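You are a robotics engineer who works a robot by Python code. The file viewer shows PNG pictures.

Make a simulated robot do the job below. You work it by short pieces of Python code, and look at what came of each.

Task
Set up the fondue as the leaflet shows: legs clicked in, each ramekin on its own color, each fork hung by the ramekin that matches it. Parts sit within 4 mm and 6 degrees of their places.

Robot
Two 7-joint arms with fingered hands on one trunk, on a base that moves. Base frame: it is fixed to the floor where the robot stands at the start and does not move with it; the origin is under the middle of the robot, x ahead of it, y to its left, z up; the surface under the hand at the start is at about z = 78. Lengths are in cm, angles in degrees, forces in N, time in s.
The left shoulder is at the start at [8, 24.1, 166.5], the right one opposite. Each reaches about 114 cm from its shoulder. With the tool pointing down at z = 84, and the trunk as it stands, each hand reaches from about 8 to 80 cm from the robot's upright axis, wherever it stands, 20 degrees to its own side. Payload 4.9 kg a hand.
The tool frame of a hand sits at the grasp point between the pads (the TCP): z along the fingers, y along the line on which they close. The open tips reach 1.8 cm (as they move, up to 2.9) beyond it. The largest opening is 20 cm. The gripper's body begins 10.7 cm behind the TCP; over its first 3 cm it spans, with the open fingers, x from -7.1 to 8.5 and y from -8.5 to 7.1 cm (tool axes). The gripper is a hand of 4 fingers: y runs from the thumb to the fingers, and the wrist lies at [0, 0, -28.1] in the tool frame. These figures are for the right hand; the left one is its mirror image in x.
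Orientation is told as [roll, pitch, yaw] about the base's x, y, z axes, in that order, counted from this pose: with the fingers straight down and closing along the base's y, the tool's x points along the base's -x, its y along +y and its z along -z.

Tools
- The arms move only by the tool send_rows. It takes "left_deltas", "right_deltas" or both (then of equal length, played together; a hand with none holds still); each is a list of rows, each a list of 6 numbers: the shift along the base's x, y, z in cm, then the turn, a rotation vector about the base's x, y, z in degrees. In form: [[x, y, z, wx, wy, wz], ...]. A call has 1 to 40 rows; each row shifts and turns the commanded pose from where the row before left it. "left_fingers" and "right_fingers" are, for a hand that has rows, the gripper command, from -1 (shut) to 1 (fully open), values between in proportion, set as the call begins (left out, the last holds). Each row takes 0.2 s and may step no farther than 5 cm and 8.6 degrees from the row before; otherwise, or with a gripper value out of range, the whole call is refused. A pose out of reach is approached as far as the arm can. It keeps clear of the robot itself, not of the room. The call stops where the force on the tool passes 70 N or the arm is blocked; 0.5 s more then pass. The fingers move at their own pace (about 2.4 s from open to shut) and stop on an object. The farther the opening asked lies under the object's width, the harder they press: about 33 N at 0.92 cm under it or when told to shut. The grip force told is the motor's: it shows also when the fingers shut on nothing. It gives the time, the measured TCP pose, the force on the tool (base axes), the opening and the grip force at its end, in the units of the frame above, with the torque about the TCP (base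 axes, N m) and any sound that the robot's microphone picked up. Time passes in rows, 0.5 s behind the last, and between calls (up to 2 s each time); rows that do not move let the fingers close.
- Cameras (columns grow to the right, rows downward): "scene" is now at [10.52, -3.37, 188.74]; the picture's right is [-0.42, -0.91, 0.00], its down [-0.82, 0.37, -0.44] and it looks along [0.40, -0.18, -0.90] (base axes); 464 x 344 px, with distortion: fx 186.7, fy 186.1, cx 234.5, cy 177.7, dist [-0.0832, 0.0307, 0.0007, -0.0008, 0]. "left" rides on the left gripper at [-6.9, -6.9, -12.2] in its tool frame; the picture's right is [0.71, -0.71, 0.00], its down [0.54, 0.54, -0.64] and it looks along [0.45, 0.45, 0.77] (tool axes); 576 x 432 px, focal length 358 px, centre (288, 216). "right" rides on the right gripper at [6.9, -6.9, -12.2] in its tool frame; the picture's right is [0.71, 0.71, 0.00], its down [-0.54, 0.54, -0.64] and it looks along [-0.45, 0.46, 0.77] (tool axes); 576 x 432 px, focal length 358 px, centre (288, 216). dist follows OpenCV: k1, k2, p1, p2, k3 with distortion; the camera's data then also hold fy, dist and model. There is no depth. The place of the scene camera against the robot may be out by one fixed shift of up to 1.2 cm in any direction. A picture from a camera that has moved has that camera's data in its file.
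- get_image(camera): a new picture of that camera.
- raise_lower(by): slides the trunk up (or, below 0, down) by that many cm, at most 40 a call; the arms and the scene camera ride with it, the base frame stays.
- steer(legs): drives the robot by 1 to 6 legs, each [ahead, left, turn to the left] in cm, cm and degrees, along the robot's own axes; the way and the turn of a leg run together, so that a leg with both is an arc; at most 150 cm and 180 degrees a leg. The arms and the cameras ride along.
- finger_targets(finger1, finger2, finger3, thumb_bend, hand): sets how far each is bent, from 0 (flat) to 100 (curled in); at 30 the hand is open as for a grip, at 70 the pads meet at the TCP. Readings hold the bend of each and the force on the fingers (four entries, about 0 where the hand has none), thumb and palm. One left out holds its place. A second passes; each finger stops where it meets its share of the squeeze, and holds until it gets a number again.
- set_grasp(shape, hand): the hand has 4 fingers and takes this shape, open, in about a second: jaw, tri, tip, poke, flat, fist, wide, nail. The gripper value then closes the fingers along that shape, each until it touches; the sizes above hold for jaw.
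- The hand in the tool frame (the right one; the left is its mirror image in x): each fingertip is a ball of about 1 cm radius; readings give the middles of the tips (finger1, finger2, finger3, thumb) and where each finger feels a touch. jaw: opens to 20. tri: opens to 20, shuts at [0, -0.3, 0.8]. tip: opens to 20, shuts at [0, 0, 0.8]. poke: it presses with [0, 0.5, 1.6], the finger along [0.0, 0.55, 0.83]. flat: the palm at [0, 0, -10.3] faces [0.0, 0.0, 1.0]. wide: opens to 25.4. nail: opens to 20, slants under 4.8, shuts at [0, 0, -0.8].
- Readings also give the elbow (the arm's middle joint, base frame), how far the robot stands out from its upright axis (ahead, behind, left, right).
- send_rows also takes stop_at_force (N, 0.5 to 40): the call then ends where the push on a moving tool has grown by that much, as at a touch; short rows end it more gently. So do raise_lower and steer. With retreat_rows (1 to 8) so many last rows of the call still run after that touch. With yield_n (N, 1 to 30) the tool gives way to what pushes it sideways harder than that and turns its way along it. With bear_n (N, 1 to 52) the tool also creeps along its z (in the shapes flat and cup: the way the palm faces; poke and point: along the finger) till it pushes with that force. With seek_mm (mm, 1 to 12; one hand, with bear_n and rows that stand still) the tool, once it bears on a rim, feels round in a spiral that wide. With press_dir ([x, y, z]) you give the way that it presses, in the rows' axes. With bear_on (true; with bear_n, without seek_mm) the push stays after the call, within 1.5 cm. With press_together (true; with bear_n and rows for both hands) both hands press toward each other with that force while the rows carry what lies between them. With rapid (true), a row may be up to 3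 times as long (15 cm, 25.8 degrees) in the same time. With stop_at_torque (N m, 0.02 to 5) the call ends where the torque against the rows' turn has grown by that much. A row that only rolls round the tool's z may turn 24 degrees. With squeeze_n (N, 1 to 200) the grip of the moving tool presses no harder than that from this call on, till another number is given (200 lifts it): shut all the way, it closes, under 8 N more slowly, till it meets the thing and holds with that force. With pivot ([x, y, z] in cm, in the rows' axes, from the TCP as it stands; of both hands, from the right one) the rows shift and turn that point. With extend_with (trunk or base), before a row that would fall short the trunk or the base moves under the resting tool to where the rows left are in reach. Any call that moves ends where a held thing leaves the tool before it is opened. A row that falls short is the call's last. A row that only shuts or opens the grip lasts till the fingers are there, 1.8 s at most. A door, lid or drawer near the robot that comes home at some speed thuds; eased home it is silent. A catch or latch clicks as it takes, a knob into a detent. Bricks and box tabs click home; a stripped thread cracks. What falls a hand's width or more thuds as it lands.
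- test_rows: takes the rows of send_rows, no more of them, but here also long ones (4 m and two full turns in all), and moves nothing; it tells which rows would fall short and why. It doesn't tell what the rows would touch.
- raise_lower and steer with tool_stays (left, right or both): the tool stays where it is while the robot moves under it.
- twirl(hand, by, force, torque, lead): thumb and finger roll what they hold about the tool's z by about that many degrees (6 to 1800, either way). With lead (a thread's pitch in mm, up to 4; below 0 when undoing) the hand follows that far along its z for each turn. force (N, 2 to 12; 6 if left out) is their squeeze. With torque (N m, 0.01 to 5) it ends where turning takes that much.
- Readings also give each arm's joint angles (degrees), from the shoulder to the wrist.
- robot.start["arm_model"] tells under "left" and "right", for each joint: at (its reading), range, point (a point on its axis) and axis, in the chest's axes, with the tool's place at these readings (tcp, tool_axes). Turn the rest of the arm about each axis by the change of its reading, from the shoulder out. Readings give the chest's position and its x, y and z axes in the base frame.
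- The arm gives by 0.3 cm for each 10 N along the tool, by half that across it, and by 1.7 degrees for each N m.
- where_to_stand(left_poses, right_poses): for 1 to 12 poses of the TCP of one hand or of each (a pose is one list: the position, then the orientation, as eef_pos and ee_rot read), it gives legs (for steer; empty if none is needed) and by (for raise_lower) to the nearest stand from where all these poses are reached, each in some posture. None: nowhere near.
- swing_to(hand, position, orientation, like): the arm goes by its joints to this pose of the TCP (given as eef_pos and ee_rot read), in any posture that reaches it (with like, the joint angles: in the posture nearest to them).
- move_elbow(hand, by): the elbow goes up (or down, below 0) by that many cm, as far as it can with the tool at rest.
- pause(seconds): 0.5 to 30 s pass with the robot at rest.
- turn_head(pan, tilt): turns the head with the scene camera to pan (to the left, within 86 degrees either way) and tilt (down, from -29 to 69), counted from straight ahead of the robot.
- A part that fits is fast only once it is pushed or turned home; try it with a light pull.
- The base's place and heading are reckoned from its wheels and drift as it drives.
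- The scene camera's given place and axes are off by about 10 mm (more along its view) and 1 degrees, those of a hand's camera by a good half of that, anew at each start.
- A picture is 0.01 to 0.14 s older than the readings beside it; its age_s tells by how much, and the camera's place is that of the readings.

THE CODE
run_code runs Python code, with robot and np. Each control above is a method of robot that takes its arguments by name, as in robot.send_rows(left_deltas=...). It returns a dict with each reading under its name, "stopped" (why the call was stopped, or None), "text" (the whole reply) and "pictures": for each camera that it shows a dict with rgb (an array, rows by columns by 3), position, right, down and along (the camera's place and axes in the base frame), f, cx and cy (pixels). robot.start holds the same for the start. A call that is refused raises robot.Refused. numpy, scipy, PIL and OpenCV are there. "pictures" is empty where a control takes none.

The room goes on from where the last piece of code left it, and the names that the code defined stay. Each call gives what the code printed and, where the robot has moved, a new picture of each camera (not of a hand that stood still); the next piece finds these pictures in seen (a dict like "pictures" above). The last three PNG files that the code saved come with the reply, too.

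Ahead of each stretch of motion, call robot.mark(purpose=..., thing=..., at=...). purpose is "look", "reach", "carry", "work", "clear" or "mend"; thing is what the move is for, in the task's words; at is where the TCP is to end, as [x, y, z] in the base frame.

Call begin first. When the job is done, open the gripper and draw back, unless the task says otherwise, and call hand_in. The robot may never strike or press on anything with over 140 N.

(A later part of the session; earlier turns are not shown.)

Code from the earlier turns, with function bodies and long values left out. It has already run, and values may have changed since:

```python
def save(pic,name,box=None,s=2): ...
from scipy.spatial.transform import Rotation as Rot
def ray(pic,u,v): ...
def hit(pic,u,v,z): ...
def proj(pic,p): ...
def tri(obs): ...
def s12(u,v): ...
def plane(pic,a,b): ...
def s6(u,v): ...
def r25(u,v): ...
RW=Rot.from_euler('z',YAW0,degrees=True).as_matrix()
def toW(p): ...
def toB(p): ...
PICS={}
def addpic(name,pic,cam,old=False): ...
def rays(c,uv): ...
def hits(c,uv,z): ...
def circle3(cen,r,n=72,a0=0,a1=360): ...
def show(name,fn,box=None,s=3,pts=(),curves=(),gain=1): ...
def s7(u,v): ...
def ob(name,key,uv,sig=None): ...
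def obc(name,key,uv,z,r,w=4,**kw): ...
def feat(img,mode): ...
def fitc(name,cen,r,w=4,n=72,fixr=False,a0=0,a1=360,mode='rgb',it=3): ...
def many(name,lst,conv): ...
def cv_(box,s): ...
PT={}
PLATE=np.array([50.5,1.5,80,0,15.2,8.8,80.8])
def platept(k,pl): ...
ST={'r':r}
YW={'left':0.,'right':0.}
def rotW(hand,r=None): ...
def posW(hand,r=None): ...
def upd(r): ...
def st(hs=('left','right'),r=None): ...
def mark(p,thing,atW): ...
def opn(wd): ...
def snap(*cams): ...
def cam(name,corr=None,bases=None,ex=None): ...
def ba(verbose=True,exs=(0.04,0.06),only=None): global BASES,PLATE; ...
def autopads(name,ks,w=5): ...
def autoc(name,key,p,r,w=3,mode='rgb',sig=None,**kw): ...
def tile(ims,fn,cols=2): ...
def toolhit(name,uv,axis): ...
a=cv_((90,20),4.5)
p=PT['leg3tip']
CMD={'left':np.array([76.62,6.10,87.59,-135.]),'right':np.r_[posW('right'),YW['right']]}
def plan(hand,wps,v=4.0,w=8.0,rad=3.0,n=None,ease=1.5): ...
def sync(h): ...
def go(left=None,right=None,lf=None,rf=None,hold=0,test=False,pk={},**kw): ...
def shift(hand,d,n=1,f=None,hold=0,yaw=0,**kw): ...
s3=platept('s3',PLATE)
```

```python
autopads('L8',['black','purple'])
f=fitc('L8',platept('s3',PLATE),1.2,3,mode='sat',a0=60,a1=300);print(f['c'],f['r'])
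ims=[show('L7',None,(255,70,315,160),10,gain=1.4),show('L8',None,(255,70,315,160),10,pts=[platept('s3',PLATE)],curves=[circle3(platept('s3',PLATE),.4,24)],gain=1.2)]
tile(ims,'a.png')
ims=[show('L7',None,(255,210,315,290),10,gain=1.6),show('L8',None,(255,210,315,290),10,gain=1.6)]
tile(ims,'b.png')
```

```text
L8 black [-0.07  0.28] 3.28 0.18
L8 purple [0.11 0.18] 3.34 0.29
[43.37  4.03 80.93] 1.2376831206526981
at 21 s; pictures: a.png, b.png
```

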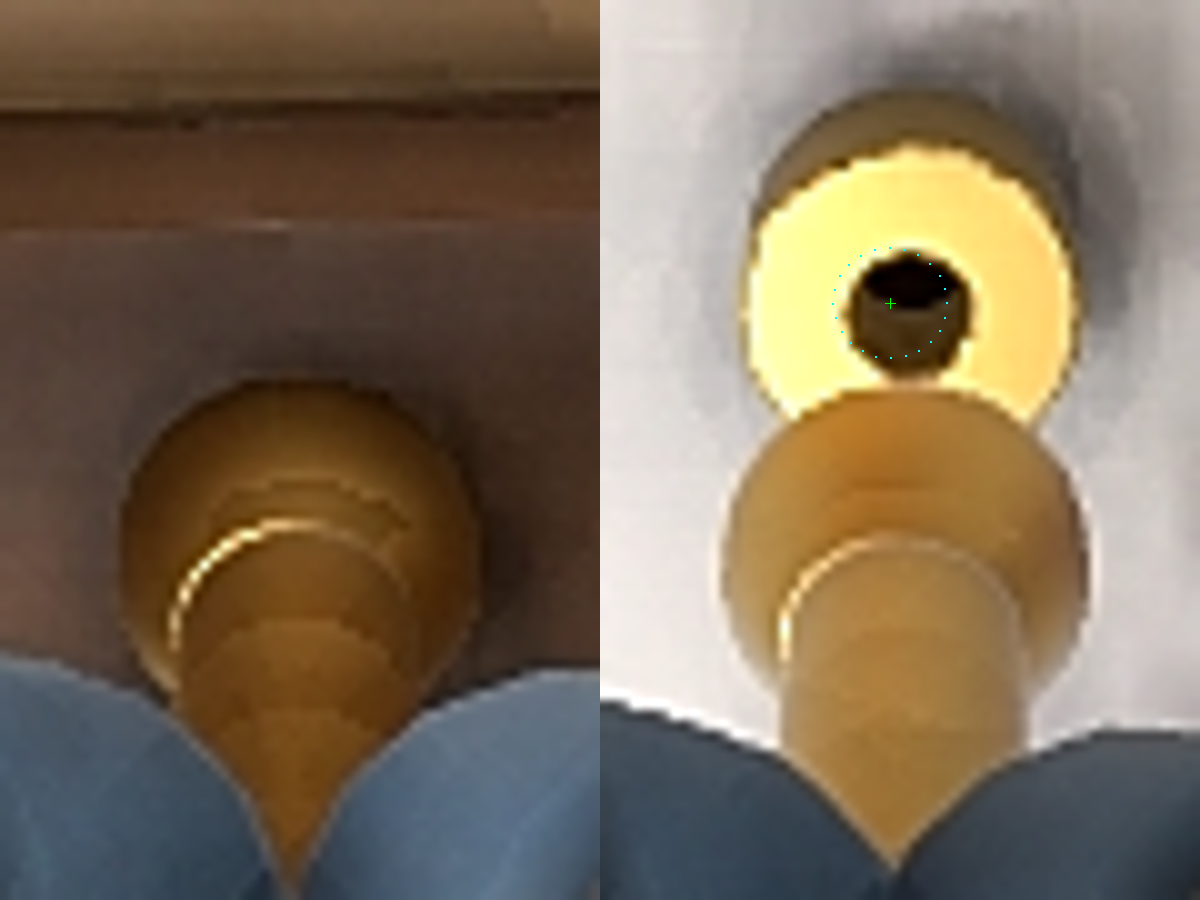

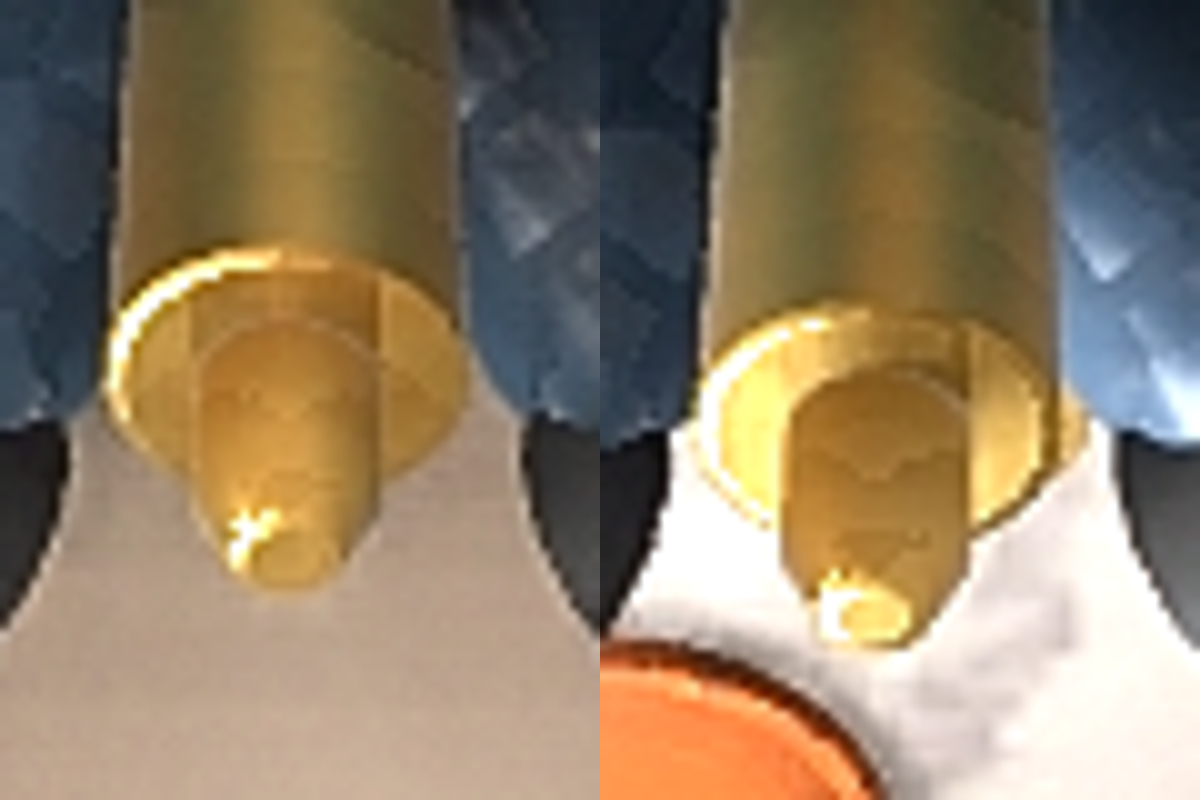

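```python
a=cv_((255,70),10);b=cv_((255,210),10)
ob('L8','s3',a(309,314),.3)
ba(only=[])
hole=hits(cam('L8'),a(309,314),PLATE[6])[0]
def inhand(name,uv,dz):
    d=PICS[name];p=hits(cam(name),uv,d['tcp'][2]+dz)[0];return p,p-d['tcp']
for n,dz,fl,tp in [('L7',-7.75,(299,556),(294,556)),('L8',-7.55,(305,568),(271,618))]:
    f=fitc(n,inhand(n,a(*fl),dz)[0],1.1,2,mode='rgb',a0=75,a1=285)
    print(n,'flange',f['c'],f['r'],f['c']-PICS[n]['tcp'],'tip',inhand(n,b(*tp),dz+11.3))
print('hole',hole,platept('s3',PLATE),CMD['left'])
```

```text
L4 rms 0.36 {'green': [0.3, 1.3], 'blkFL': [-0.6, 1.1]}
R1 rms 0.39 {'kram': [-1.3, -0.0]}
R3 rms 0.41 {'blkFL': [0.0, -1.0], 'oram': [0.2, -1.1]}
S1 rms 0.47 {'leafTR': [-0.5, 1.9]}
left [ 0.3   0.11 -0.23 -0.2  -0.24  0.18] +- [0.08 0.18 0.2  0.12 0.11 0.1 ]
right [-0.59 -0.18  0.16 -0.11 -0.14  0.01] +- [0.15 0.19 0.21 0.11 0.12 0.12]
scene [ 1.59 -0.52  0.35  0.1   0.39 -0.33] +- [0.58 0.57 0.35 0.29 0.3  0.16]
bases [-0.16 -0.01  1.61  0.04 -0.02  0.03] plate [51.17 -0.21 80.04  1.56 15.19  8.81 80.93] +- [0.05 0.06 0.27 0.12 0.03 0.02 0.27]
L7 flange [76.38  6.15 79.98] 1.094918883279302 [-0.1  -0.03 -7.75] tip (array([76.45,  6.22, 91.28]), array([-0.03,  0.04,  3.55]))
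L8 flange [43.14  3.98 85.29] 1.107497406359417 [ 0.05  0.02 -7.55] tip (array([43.41,  3.93, 96.59]), array([ 0.32, -0.03,  3.75]))
hole [43.43  3.97 80.93] [43.42  3.99 80.93] [  43.33    3.88   92.8  -135.      0.      0.  ]
at 21 s; pictures: none, as the robot has not moved
```

```python
tgt=posW('left')[:2]+np.array([.30,0]);print(tgt)
mark('carry','first leg',(tgt[0],tgt[1],88.5))
go(left=[(43.63,3.88,90.2,-135)],pk=dict(v=1.2),hold=1);st(['left'])
```

```text
[43.39  3.96]
t 22.6 stopped: None
left W [43.53  3.9  90.4 ] rp [0.  0.1] yaw -135.0 F [ 0.37 -0.34 -1.2 ] T [-0.01 -0.02 -0.01] w 0.98 g 33.2
   ff [29.6, 30.1, 30.1, 0.0, 30.5, 0.1] tips [[-1.3, 0.05, 0.7], [0.01, 1.33, 0.61], [1.3, -0.03, 0.68], [-0.07, -1.28, 0.72]] 
   q [77.8, 50.8, -128.3, 126.2, 37.2, -89.1, 18.0] elbow [ 22.2   39.49 122.35]
   > left_touch: [[-0.58, 0.01, 0.78], [-0.01, 0.69, 0.66], [0.67, 0.01, 0.72], [0.01, -0.6, 0.7]]
   > left joints allow a turn about the tool's z of: [230.0, -180.0]
   > stops so far: 1
at 23 s; pictures: scene, left
```

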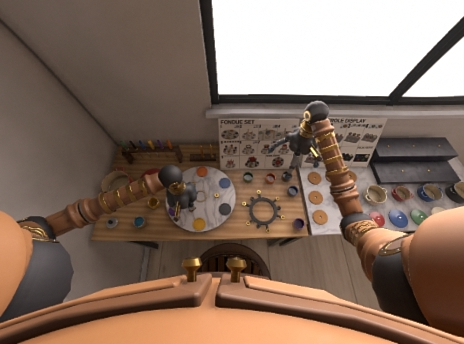

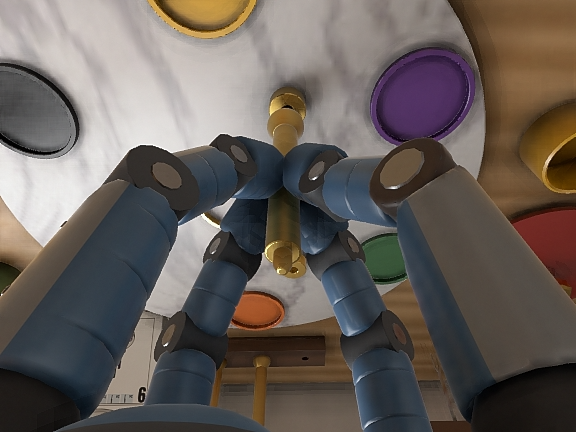

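```python
n,=snap('left')
f=fitc(n,platept('s3',PLATE),1.2,3,mode='sat',a0=100,a1=260)
show(n,'a.png',(255,70,315,160),10,pts=[platept('s3',PLATE)],curves=[circle3(platept('s3',PLATE),.45,24),circle3(platept('s3',PLATE),1.2,48)],gain=1.2)
mark('work','first leg into its socket',(43.4,3.96,88.4))
go(left=[(43.52,3.95,89.9,-135),(43.52,3.95,88.0,-135)],pk=dict(v=.35,rad=.1),stop_at_force=6);st(['left'])
```

```text
pics ['L9']
t 24.8 stopped: stopped in row 8 (left hand): the force on the tool changed by as much as was asked; the commanded pose now lies on the row's line, as far along as the tool got
left W [43.27  4.09 88.47] rp [0.  0.1] yaw -135.0 F [-1.19  1.66 -1.2 ] T [ 0.04  0.   -0.03] w 0.98 g 33.0
   ff [29.8, 30.7, 31.3, 0.0, 31.9, 0.1] tips [[-1.16, 0.02, 0.73], [0.01, 1.33, 0.61], [1.3, -0.03, 0.68], [-0.07, -1.28, 0.72]] 
   q [78.0, 50.5, -129.8, 124.2, 36.1, -87.0, 17.7] elbow [ 21.96  39.43 122.1 ]
   > left_touch: [[-0.67, -0.05, 0.71], [0.05, 0.71, 0.78], [0.74, 0.01, 0.67], [0.05, -0.68, 0.63]]
   > left joints allow a turn about the tool's z of: [230.0, -180.0]
   > heard: snap
   > stops so far: 1
   > stopped in row 8 (left hand): the force on the tool changed by as much as was asked; the commanded pose now lies on the row's line, as far along as the tool got
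at 25 s; pictures: scene, left, a.png
```

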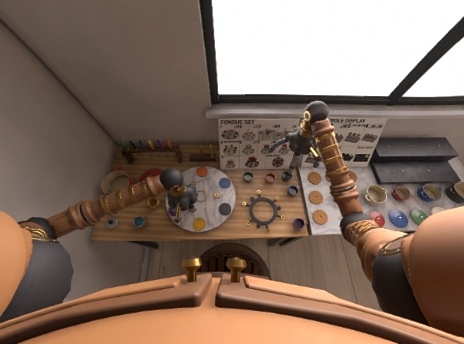

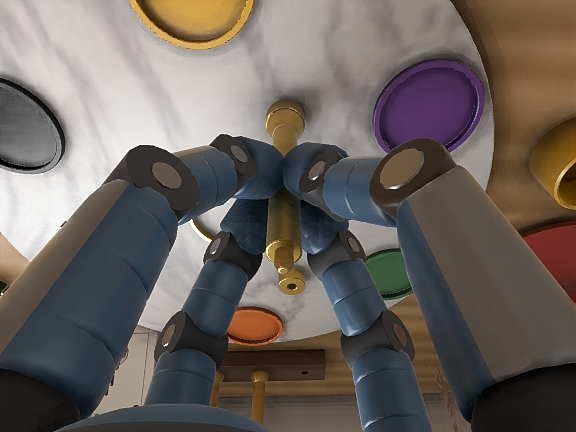

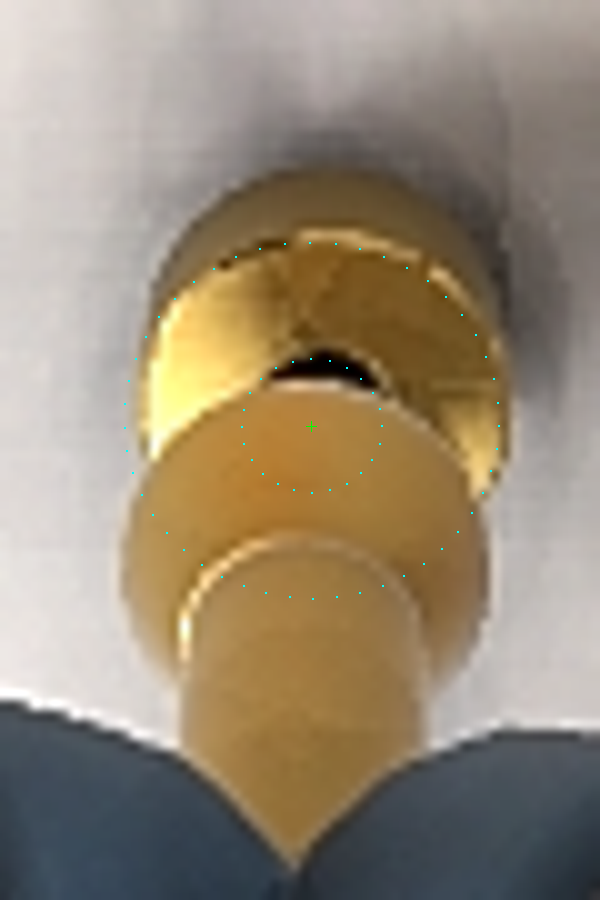

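```python
def brief(h,tag=''):
    r=ST['r'];x=[l for l in r['text'].split('\n') if l.startswith(('heard',h+'_mean','the '))]
    print(tag,'t',r['t'],posW(h),'F',np.array(r[h+'_contact_force'])@RW,'w',r[h+'_gripper_width'],'elbowY',round(toW(r[h+'_elbow'])[1],1),(r['stopped'] or '')[:70],x)
mark('work','press the first leg home and try it',(43.3,4.05,88.4))
shift('left',[0,0,-.4],2,hold=1);brief('left','press')
shift('left',[0,0,.65],3,hold=2);brief('left','pull')
```

```text
press t 25.5 [43.26  4.08 88.44] F [-1.01  2.44  9.  ] w 0.99 elbowY 39.4  []
pull t 26.6 [43.27  4.09 88.49] F [-0.21  0.06 -7.5 ] w 0.98 elbowY 39.4  ['left_mean force: [0.38, 0.73, -6.83]']
at 27 s; pictures: scene
```

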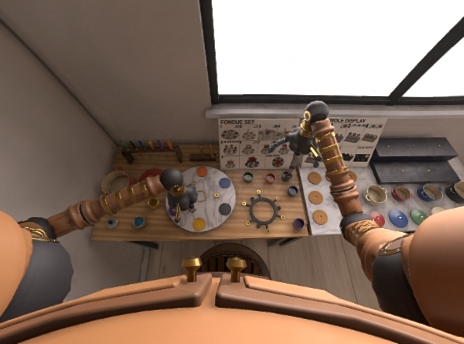

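```python
CMD['left']=np.array([43.52,3.95,88.72,-135,0,0])
mark('clear','first leg',(43.4,4,88.5))
shift('left',[0,0,-.2],1,f=opn(3.6),hold=1)
mark('reach','second leg',(76.66,.5,87.7))
go(left=[(43.52,3.95,97,-135),(76.78,.45,97,-135),(76.78,.45,87.5,-135)],pk=dict(v=3.2,rad=3));st(['left'])
n,=snap('left')
show(n,'a.png',(150,60,420,300),4,pts=[PT['leg2tip'],PT['leg1tip'],PT['blkFL'],PT['blkFR']],curves=[circle3([76.6,.51,80],1.1,36)],gain=1.5)
```

```text
t 31.9 stopped: None
left W [76.72  0.6  87.54] rp [0.  0.2] yaw -135.1 F [0.06 0.36 0.5 ] T [-0.01 -0.03  0.01] w 3.57 g 0.1
   ff [0.0, 0.0, 0.1, 0.0, 0.1, 0.1] tips [[-2.86, 0.06, 0.69], [-0.01, 2.82, 0.8], [2.66, 0.02, 0.86], [-0.04, -2.78, 0.76]] 
   q [34.3, 52.5, -89.0, 72.1, 53.4, -79.8, -4.0] elbow [ 43.71  24.64 125.42]
   > left joints allow a turn about the tool's z of: [170.0, -200.0]
   > stops so far: 1
pics ['L10']
at 32 s; pictures: scene, left, a.png
```

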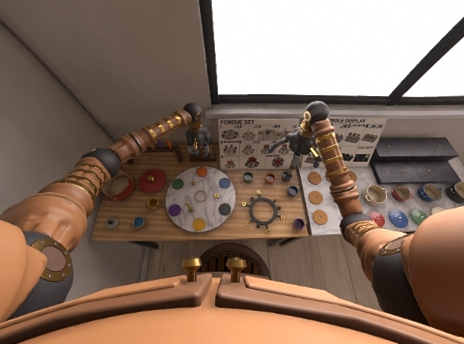

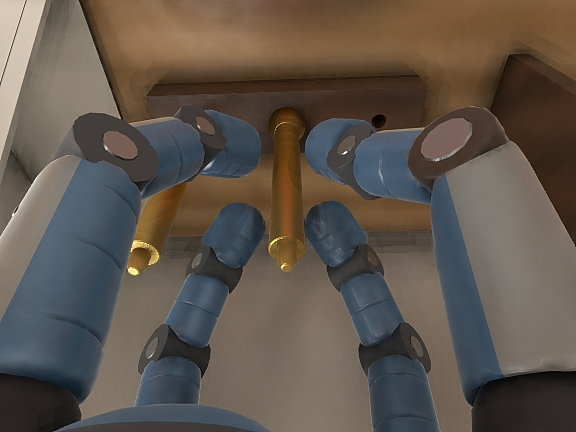

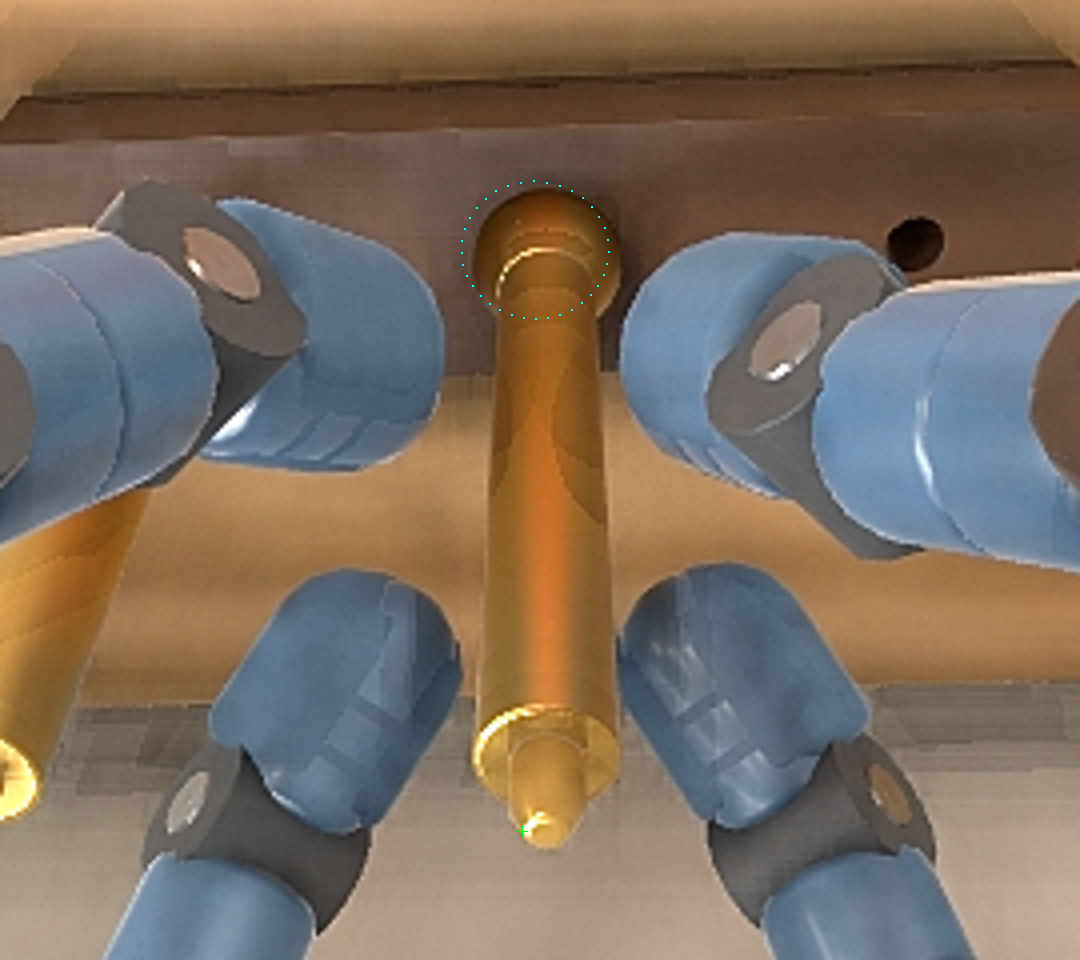

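```python
shift('left',[0,0,0],1,f=-1,hold=3);brief('left','grip');zg=posW('left')[2]
s2=platept('s2',PLATE);print(s2)
mark('carry','second leg',(s2[0],s2[1],91.8))
go(left=[(76.78,.45,93,-135),(s2[0]+.15,s2[1]-.05,92.2,-135)],pk=dict(v=3.0,rad=2.0),hold=1);brief('left')
n,=snap('left')
show(n,'a.png',(245,70,325,290),6,pts=[s2],curves=[circle3(s2,.45,24)],gain=1.2)
```

```text
grip t 34.5 [76.73  0.59 87.55] F [-0.01  0.42 -0.3 ] w 0.95 elbowY 24.6  ['left_mean force: [-0.01, 0.13, 0.0]']
[51.41 -9.01 80.93]
 t 38.1 [51.52 -8.98 92.21] F [-0.18 -0.93 -1.8 ] w 0.95 elbowY 28.7  []
pics ['L11']
at 38 s; pictures: scene, left, a.png
```

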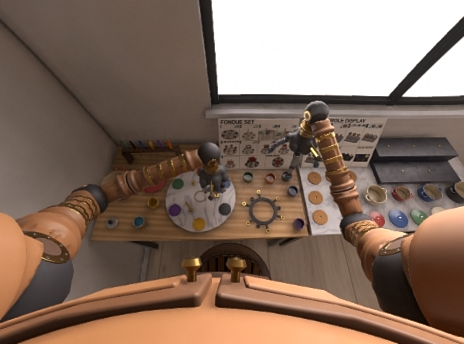

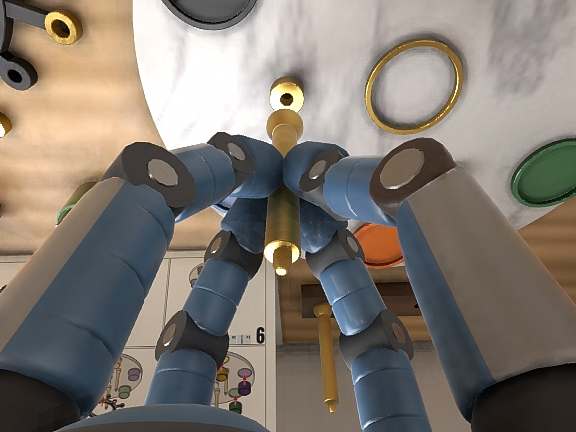

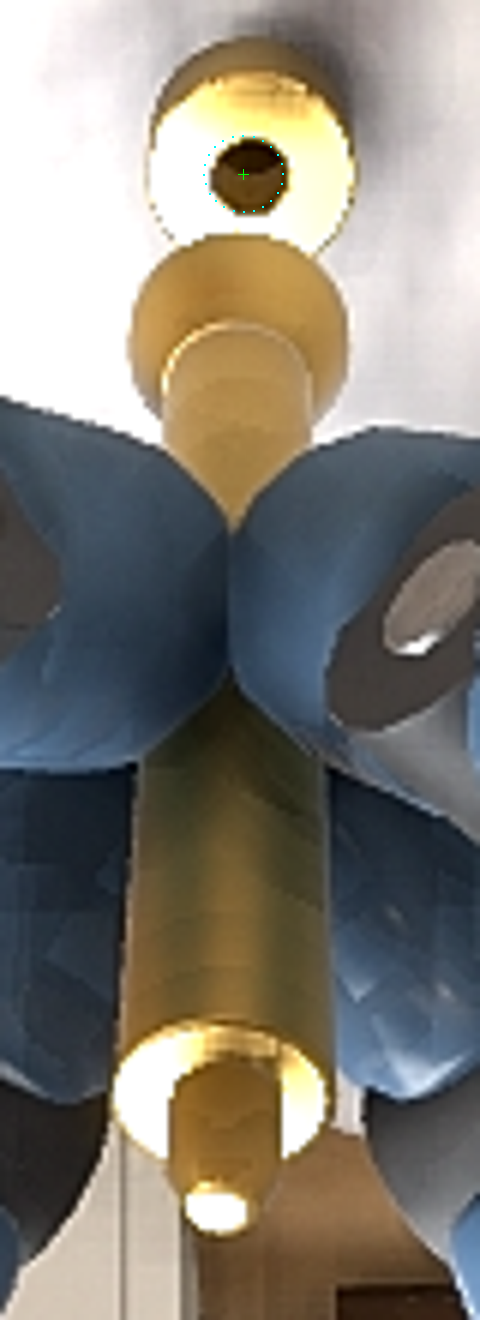

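```python
def legfit(n,sk,dz):
    s=platept(sk,PLATE);fh=fitc(n,s,.45,2.5,mode='dark',n=36)
    ff=fitc(n,PICS[n]['tcp']+[0,0,dz],1.1,3,mode='rgb',a0=90,a1=270,fixr=True)
    ob(n,sk,fh['uv'],.3)
    print('hole',fh['c'],fh['r'],'flange',ff['c'],ff['res'],'off',(fh['c']-ff['c'])[:2]);return fh,ff
fh,ff=legfit(n,'s2',-7.42)
autopads(n,['center'])
show(n,'a.png',(255,70,315,160),8,curves=[fh['e'],ff['e']])
print(CMD['left'])
```

```text
hole [51.45 -8.93 80.93] 0.4487128698433912 flange [51.51 -9.03 84.79] 0.11813939247750699 off [-0.07  0.1 ]
L11 center [0.04 0.12] 3.38 0.22
[  51.56   -9.06   92.2  -135.      0.      0.  ]
at 38 s; pictures: a.png
```

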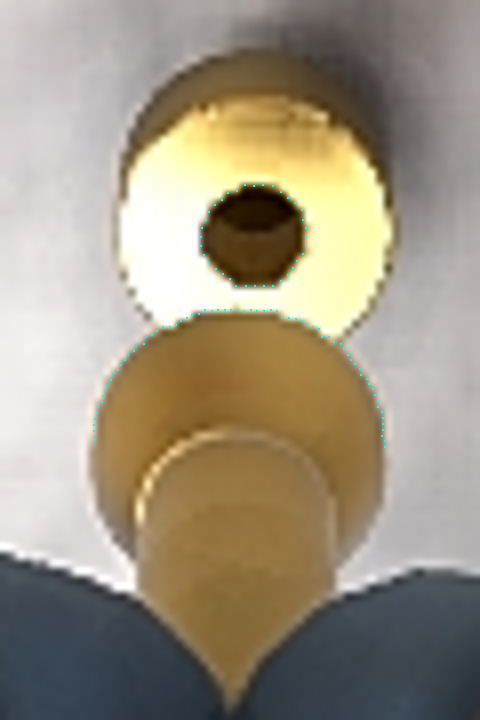

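```python
def insert(hand,x,y,z0,z1,yaw,force=6,v=.4):
    r=go(**{hand:[(x,y,z0,yaw),(x,y,z1,yaw)]},pk=dict(v=v,rad=.1),stop_at_force=force)
    if r['stopped'] and "row's line" in r['stopped']: CMD[hand]=np.array([x,y,posW(hand)[2],yaw,0,0])
    brief(hand,'insert');return r
mark('work','second leg into its socket',(51.45,-8.9,88.35))
r=insert('left',51.47,-8.94,90.2,87.8,-135,v=.5)
```

```text
insert t 40.8 [51.43 -8.97 88.39] F [ 3.18 -1.87 -1.5 ] w 0.96 elbowY 28.6 stopped in row 11 (left hand): the force on the tool changed by as muc ['heard: snap']
at 41 s; pictures: scene, left
```

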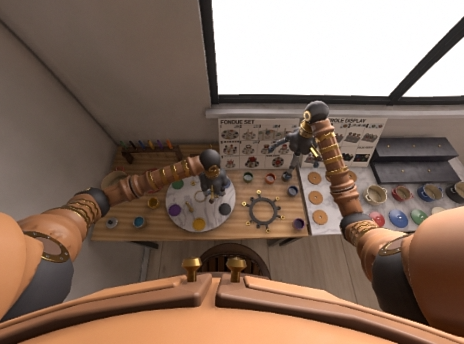

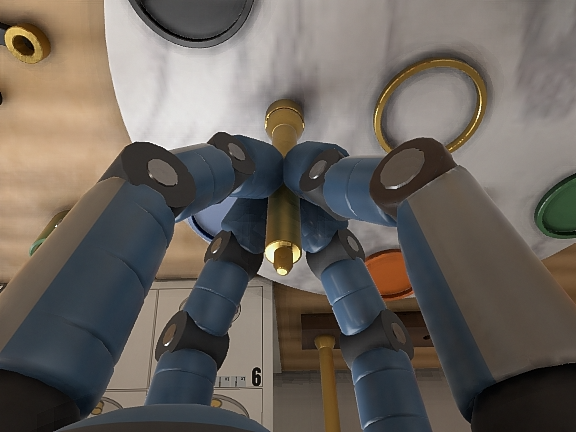

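```python
mark('work','press the second leg home and try it',(51.43,-8.97,88.4))
shift('left',[.05,-.03,-.4],2,hold=1);brief('left','press')
shift('left',[0,0,.65],3,hold=2);brief('left','pull')
for uv in [(66,2),(95,62),(117,112)]: print(hits(cam('L10'),uv,78.05))
for uv in [(1,55),(48,152)]: print(hits(cam('L7'),uv,78.05))
for uv in [(277,285),(279,420)]: 
    c=cam('L11');v=rays(c,uv)[0];o=c['position'];t=(68.48+(o[2]-78.28)*.56-o[0])/(v[0]-.56*v[2]);print('leaf edge',o+v*t)
def finger(w):
    # centre line (r,z,radius) for opening w
    rt=w/2+1
    k=np.interp(rt,[1.3,2.75,11],[0,1,2])
    dj=np.array([np.interp(rt,[1.3,2.75,11],[3.4,4.5,11.3]),np.interp(rt,[1.3,2.75,11],[-.5,-.85,-1.6])])
    mj=np.array([np.interp(rt,[1.3,2.75,11],[5.7,6.4,10.6]),np.interp(rt,[1.3,2.75,11],[-4.1,-4.5,-5.8])])
    P=np.array([[rt,.8,1.15],[*dj,1.25],[*mj,1.4],[5.6,-12.3,1.6],[3.5,-15,2.5]])
    return np.concatenate([np.linspace(P[i],P[i+1],8) for i in range(4)])
def handpts(p,yaw,w,hand='left'):
    F=finger(w);out=[]
    for k in range(4):
        a=np.radians(yaw+90*k);out.append(np.c_[p[0]+F[:,0]*np.cos(a),p[1]+F[:,0]*np.sin(a),p[2]-F[:,1],F[:,2]])
    a=np.radians(yaw+(-45 if hand=='left' else -135));out.append([[p[0]+9.9*np.cos(a),p[1]+9.9*np.sin(a),p[2]+12.6,1.9]])
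    out.append([[p[0],p[1],p[2]+z,4.8] for z in (14,16,18)])
    return np.concatenate(out)
def dleaf(Q):
    dy=np.maximum(Q[:,1]+10.25,0);dn=np.maximum(((68.48+(Q[:,2]-78.28)*.56)-Q[:,0])*.873,0);dz=np.maximum(Q[:,2]-104.8,0)
    d1=np.sqrt(dy**2+dn**2+dz**2)
    d2=np.sqrt(np.maximum(85.6-Q[:,0],0)**2+np.maximum(Q[:,1]+3.5,0)**2+np.maximum(np.maximum(102-Q[:,2],Q[:,2]-106),0)**2)
    return (np.minimum(d1,d2)-Q[:,3]).min()
for z in (88.5,89.3,90):
    print(z,[(y,round(min(dleaf(handpts([76.88,-4.98,zz],y,2.8)) for zz in np.arange(z,z+7,.5)),2)) for y in range(-135,-104,5)])
```

```text
press t 41.5 [51.42 -8.98 88.37] F [ 3.59 -1.57  5.9 ] w 0.96 elbowY 28.6  []
pull t 42.6 [51.44 -9.   88.42] F [ 0.9   0.67 -9.8 ] w 0.96 elbowY 28.6  ['left_mean force: [0.39, 0.07, -9.36]']
[[ 70.59 -10.98  78.05]]
[[ 73.65 -10.52  78.05]]
[[ 76.75 -10.2   78.05]]
[[ 72.85 -10.41  78.05]]
[[ 79.32 -10.49  78.05]]
leaf edge [70.43 -9.98 81.76]
leaf edge [76.3  -9.69 92.25]
88.5 [(-135, np.float64(-0.54)), (-130, np.float64(-0.14)), (-125, np.float64(0.3)), (-120, np.float64(-0.01)), (-115, np.float64(-0.37)), (-110, np.float64(-0.73)), (-105, np.float64(-1.06))]
89.3 [(-135, np.float64(-0.54)), (-130, np.float64(-0.14)), (-125, np.float64(0.3)), (-120, np.float64(0.22)), (-115, np.float64(-0.13)), (-110, np.float64(-0.45)), (-105, np.float64(-0.82))]
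90 [(-135, np.float64(-0.54)), (-130, np.float64(-0.14)), (-125, np.float64(0.3)), (-120, np.float64(0.41)), (-115, np.float64(0.09)), (-110, np.float64(-0.25)), (-105, np.float64(-0.57))]
at 43 s; pictures: scene
```

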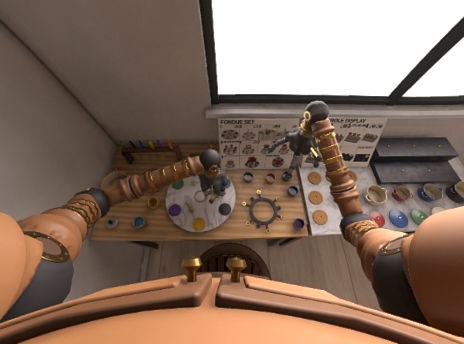

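```python
n,=snap('left')
edge=lambda y:np.array([[68.48+(z-78.28)*.56,y,z] for z in np.arange(78.3,105,.6)])
tile([show('L11',None,(225,235,365,425),6,gain=1.6,curves=[edge(-10.25)],pts=[PT['leg1tip']]),show(n,None,(225,235,365,425),6,gain=1.6,curves=[edge(-10.25)],pts=[PT['leg1tip']])],'a.png')
show('L10','b.png',(0,0,200,300),4,gain=1.6,curves=[edge(-10.25)],pts=[PT['leg1tip']])
```

```text
pics ['L12']
at 43 s; pictures: a.png, b.png
```

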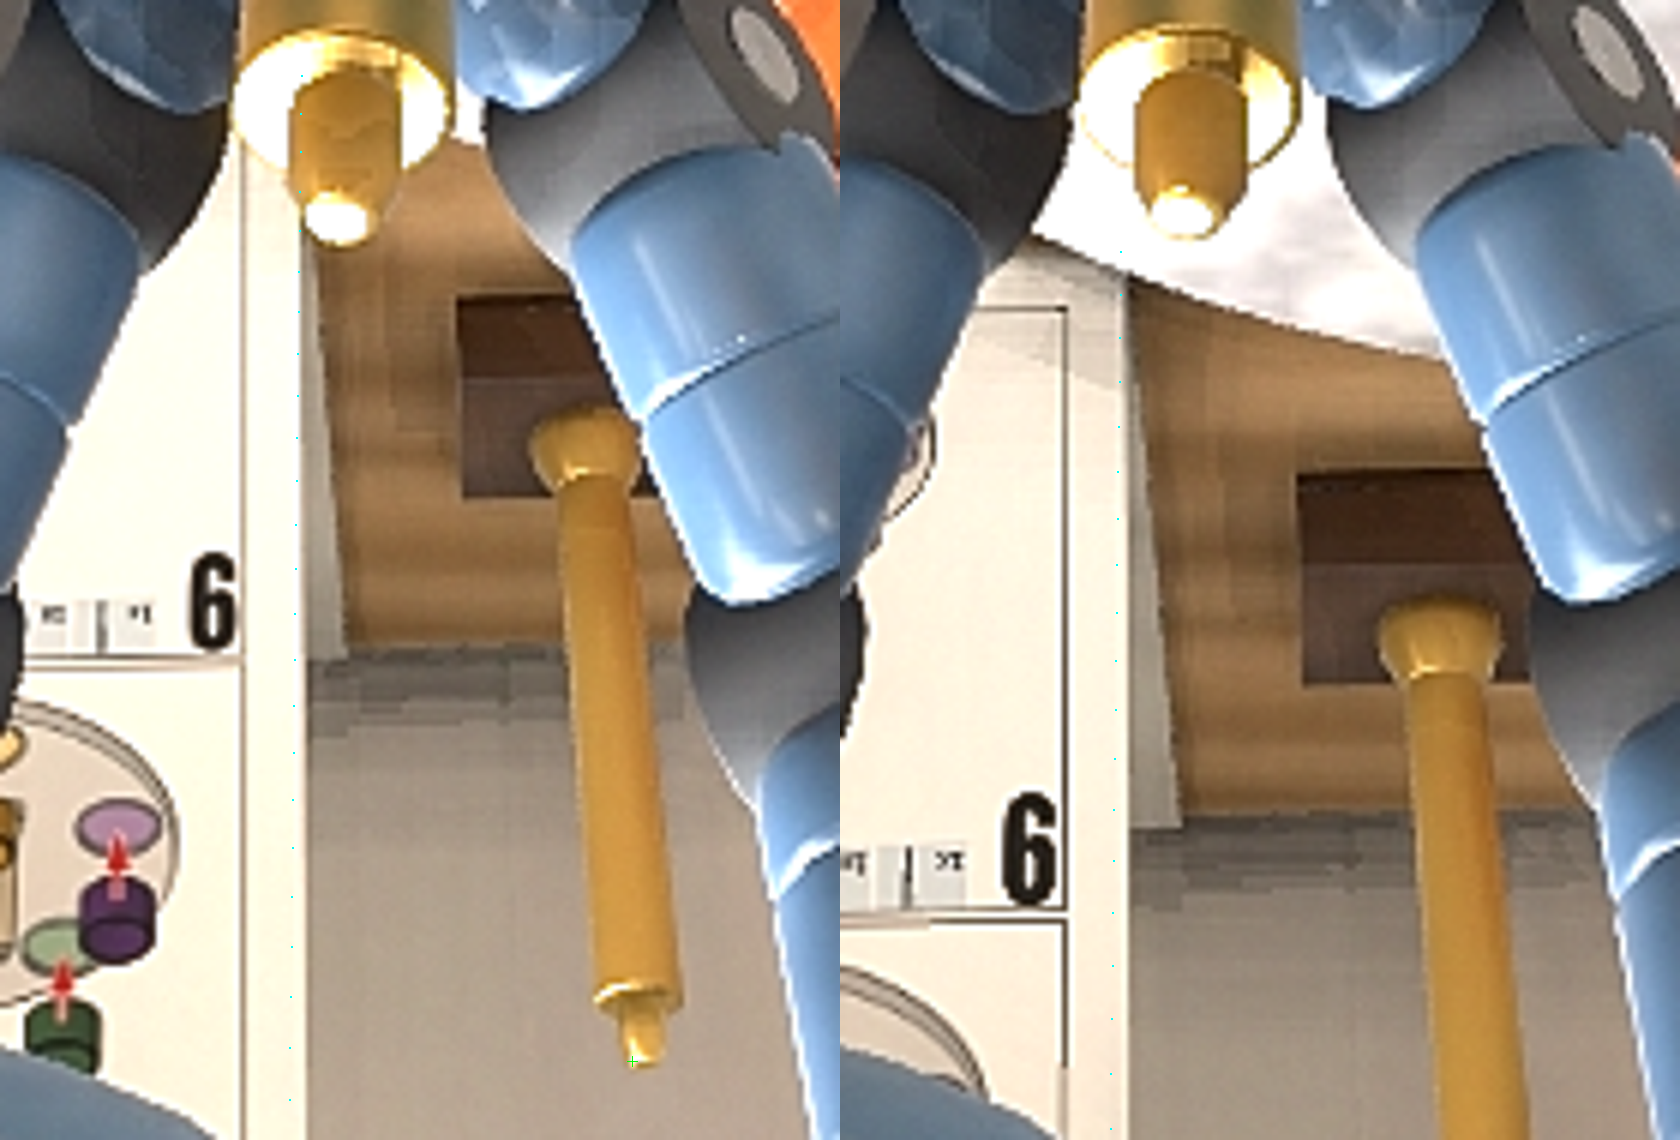

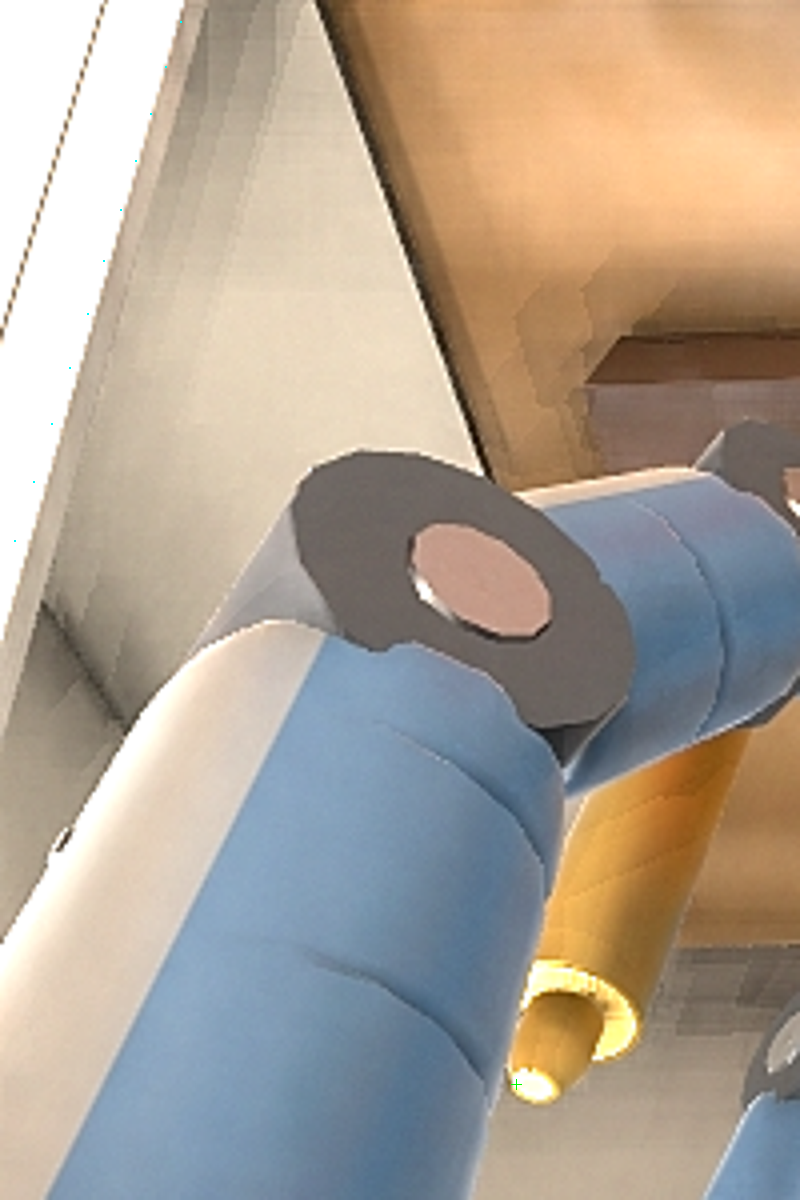

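```python
ob('L11','leg1tip',cv_((225,235),6)(644,1060),.6);ob('L10','leg1tip',cv_((0,0),4)(535,1085),.7);ob('L10','leg2tip',cv_((150,60),4)(543,829),.7)
ba(only=['leg1tip'])
def dleaf(Q):
    ye=-10.2+(Q[:,2]-78)*.012
    dy=np.maximum(Q[:,1]-ye,0);s=((68.48+(Q[:,2]-78.28)*.56)-Q[:,0])*.873;dn=np.maximum(np.maximum(s,-s-.5),0);dz=np.maximum(Q[:,2]-104.8,0)
    d1=np.sqrt(dy**2+dn**2+dz**2)
    d2=np.sqrt(np.maximum(85.6-Q[:,0],0)**2+np.maximum(Q[:,1]+3.5,0)**2+np.maximum(np.maximum(102-Q[:,2],Q[:,2]-106),0)**2)
    return (np.minimum(d1,d2)-Q[:,3]).min()
def tilted(Q,p,tx):
    c=np.array(p)-[0,0,.8];Q=Q.copy();Q[:,:3]=(Q[:,:3]-c)@Rot.from_euler('x',tx,degrees=True).as_matrix().T+c;return Q
l1=PT['leg1tip']
for tx in (0,-3,-5):
  for z in (89,90):
    print(tx,z,[(y,round(float(min(dleaf(tilted(handpts([l1[0],l1[1],zz],y,2.8),[l1[0],l1[1],zz],tx)) for zz in np.arange(z,z+7,.5))),2)) for y in range(-138,-110,4)])
```

```text
L4 rms 0.37 {'green': [0.3, 1.2], 'blkFL': [-0.8, 1.1]}
R1 rms 0.39 {'kram': [-1.3, -0.1]}
R3 rms 0.4 {'blkFL': [0.0, -1.0], 'oram': [0.2, -1.2]}
S1 rms 0.46 {'leafTR': [-0.5, 1.9]}
left [ 0.24  0.13 -0.2  -0.2  -0.16  0.18] +- [0.07 0.17 0.2  0.1  0.1  0.09]
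right [-0.57 -0.11  0.22 -0.09 -0.11  0.01] +- [0.14 0.19 0.21 0.11 0.11 0.11]
scene [ 1.6  -0.59  0.44  0.08  0.36 -0.36] +- [0.57 0.57 0.34 0.29 0.3  0.16]
bases [-0.1  -0.09  1.66  0.05 -0.06  0.05] plate [51.2  -0.2  80.08  1.63 15.17  8.8  80.97] +- [0.05 0.05 0.27 0.1  0.03 0.02 0.27]
leg1tip [76.93 -4.92 91.29] [0.07 0.06 0.27]
0 89 [(-138, -1.02), (-134, -0.7), (-130, -0.38), (-126, -0.04), (-122, 0.13), (-118, -0.16), (-114, -0.43)]
0 90 [(-138, -1.03), (-134, -0.73), (-130, -0.4), (-126, -0.05), (-122, 0.3), (-118, 0.13), (-114, -0.12)]
-3 89 [(-138, -0.74), (-134, -0.43), (-130, -0.06), (-126, 0.3), (-122, 0.29), (-118, 0.02), (-114, -0.26)]
-3 90 [(-138, -0.75), (-134, -0.45), (-130, -0.13), (-126, 0.22), (-122, 0.54), (-118, 0.28), (-114, 0.03)]
-5 89 [(-138, -0.55), (-134, -0.25), (-130, 0.11), (-126, 0.5), (-122, 0.39), (-118, 0.14), (-114, -0.13)]
-5 90 [(-138, -0.56), (-134, -0.26), (-130, 0.06), (-126, 0.4), (-122, 0.62), (-118, 0.38), (-114, 0.13)]
at 43 s; pictures: none, as the robot has not moved
```

```python
mark('clear','second leg',(51.43,-8.97,88.4))
shift('left',[0,0,-.3],1,f=opn(2.8),hold=1)
c=CMD['left']
mark('reach','third leg',(l1[0],l1[1],90))
go(left=[(c[0],c[1],96.5,-135),(66,-3.5,96.5,-121),(l1[0]+.05,-4.0,96,-121),(l1[0]+.05,-4.65,93.6,-121)],pk=dict(v=3.0,rad=2));st(['left'])
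n,=snap('left')
show(n,'a.png',(0,0,576,432),2.5,pts=[PT['leg1tip']],curves=[edge(-10.05)],gain=1.3)
```

```text
t 46.7 stopped: None
left W [76.81 -4.58 93.66] rp [-0.1  0.2] yaw -121.2 F [-0.33 -0.65 -0.5 ] T [ 0.06 -0.01 -0.02] w 2.79 g 0.0
   ff [0.0, 0.0, 0.0, 0.0, 0.0, 0.1] tips [[-2.34, 0.01, 0.77], [0.1, 2.31, 0.78], [2.39, -0.11, 0.79], [-0.03, -2.38, 0.81]] 
   q [30.3, 52.8, -82.7, 77.5, 51.9, -88.0, 14.3] elbow [ 45.23  22.14 125.9 ]
   > left joints allow a turn about the tool's z of: [190.0, -180.0]
   > stops so far: 1
pics ['L13']
at 47 s; pictures: scene, left, a.png
```

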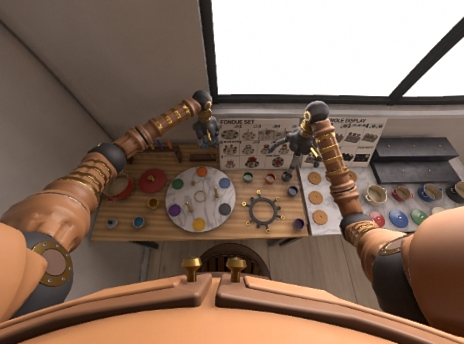

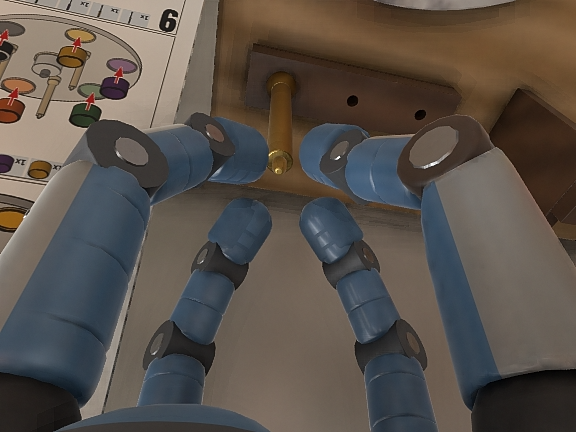

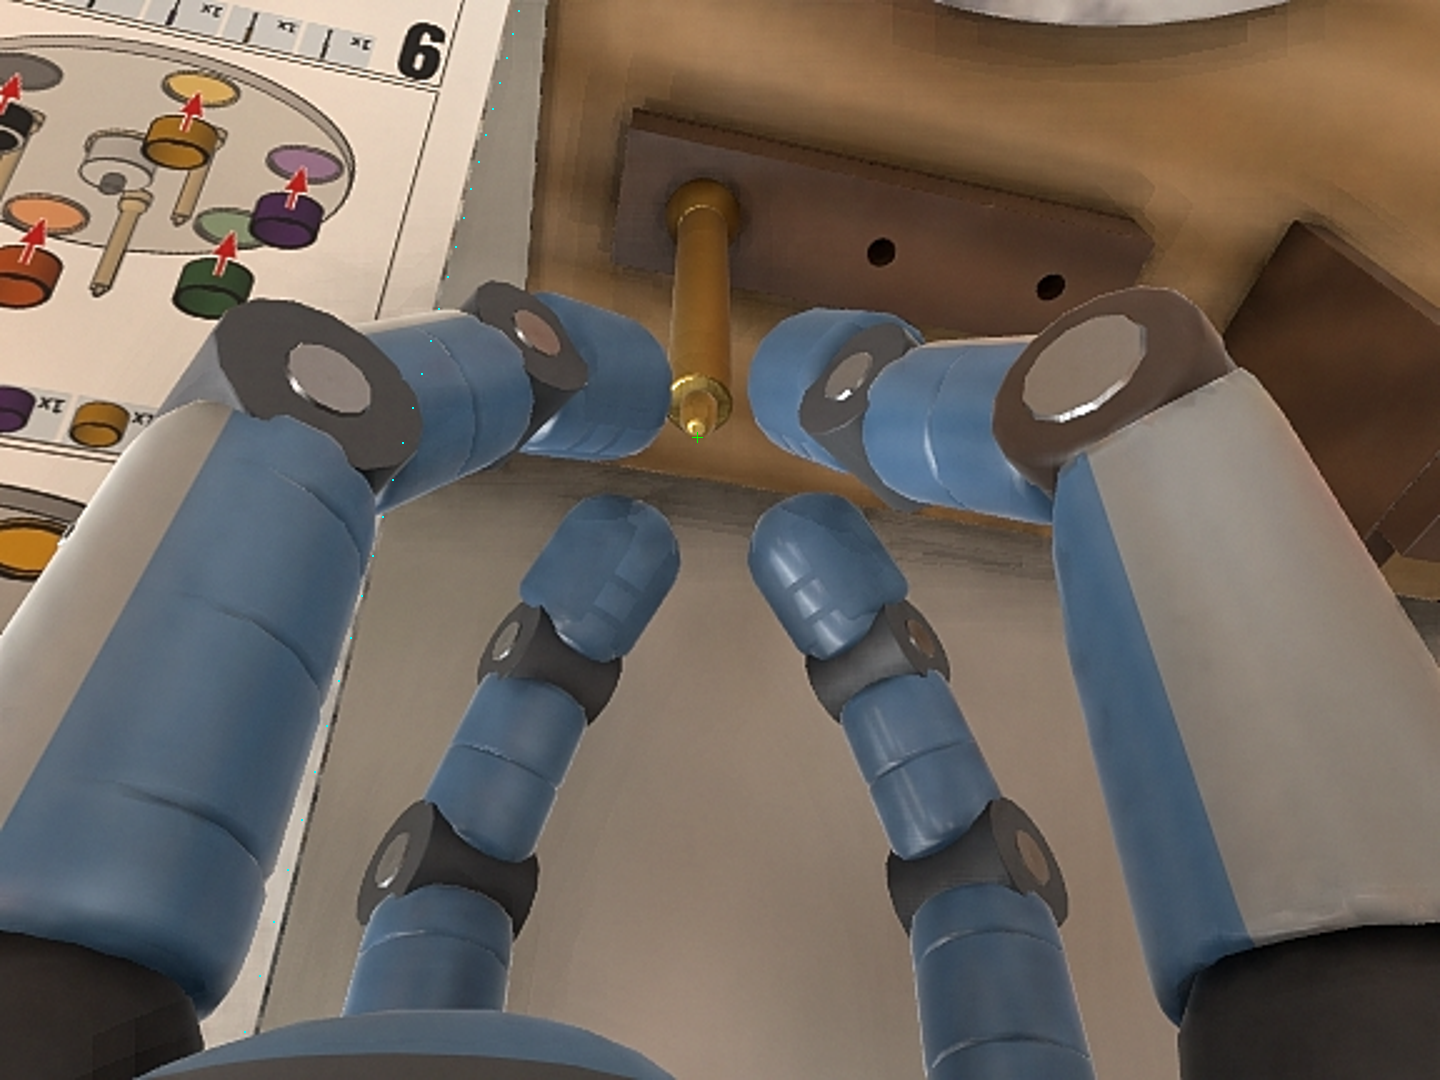

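```python
r=go(left=[(l1[0]+.05,-4.8,89.8,-121)],pk=dict(v=.8),stop_at_force=4);brief('left')
if not r['stopped']:
    shift('left',[0,-.12,0],1,f=-1,hold=3);st(['left']);zg=posW('left')[2]
    n,=snap('left')
```

```text
t 48.7 [76.85 -4.91 89.85] F [ 0.6   1.08 -0.3 ] w 2.79 elbowY 21.2  []
t 50.7 stopped: None
left W [77.   -4.95 89.95] rp [0.1 0.3] yaw -121.2 F [0.71 0.02 0.2 ] T [-0.01  0.04 -0.02] w 0.97 g 26.7
   ff [21.7, 23.6, 23.3, 0.0, 23.7, 0.0] tips [[-1.33, -0.01, 0.7], [0.11, 1.36, 0.75], [1.4, 0.03, 0.68], [0.03, -1.29, 0.65]] 
   q [28.7, 50.9, -82.9, 73.0, 50.2, -84.4, 12.8] elbow [ 44.83  21.2  124.9 ]
   > left_mean force: [-0.11, -0.02, -0.03]
   > left_touch: [[-0.58, 0.08, 0.75], [0.02, 0.75, 0.79], [0.84, -0.06, 0.7], [-0.07, -0.7, 0.84]]
   > right_mean force: [-0.18, -0.04, -0.15]
   > left joints allow a turn about the tool's z of: [190.0, -180.0]
   > stops so far: 1
pics ['L14']
at 51 s; pictures: scene, left
```

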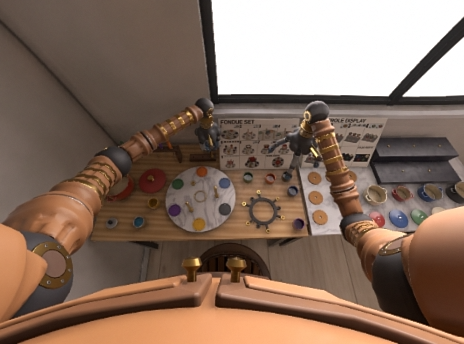

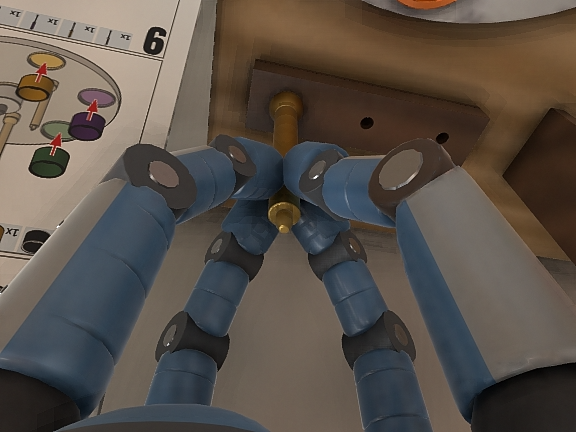

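```python
s1=platept('s1',PLATE);print(s1);c=CMD['left']
mark('carry','third leg',(s1[0],s1[1],94.6))
go(left=[(c[0],c[1],95,-121),(s1[0]+.1,s1[1]-.05,94.6,-121)],pk=dict(v=2.6,rad=2.0),hold=1);brief('left')
n,=snap('left')
def legfit(n,sk,dz,yaw):
    s=platept(sk,PLATE);fh=fitc(n,s,.45,2.5,mode='dark',n=36);a=yaw-45
    ff=fitc(n,PICS[n]['tcp']+[0,0,dz],1.1,3,mode='rgb',a0=a-90,a1=a+90,fixr=True)
    ob(n,sk,fh['uv'],.3)
    print('hole',fh['c'],fh['r'],'flange',ff['c'],ff['res'],'off',(fh['c']-ff['c'])[:2]);return fh,ff
fh,ff=legfit(n,'s1',-(89.95-80.0-.1),-121)
show(n,'a.png',(245,60,325,250),6,curves=[fh['e'],ff['e']],gain=1.2);print(CMD['left'])
```

```text
[58.69  4.41 80.97]
 t 54.6 [58.68  4.35 94.71] F [-0.35 -0.22 -1.4 ] w 0.98 elbowY 33.9  []
pics ['L15']
hole [58.54  4.44 80.97] 0.450174703895428 flange [58.35  4.32 84.86] 0.23372240148851214 off [0.19 0.13]
[  58.79    4.36   94.6  -121.      0.      0.  ]
at 55 s; pictures: scene, left, a.png
```

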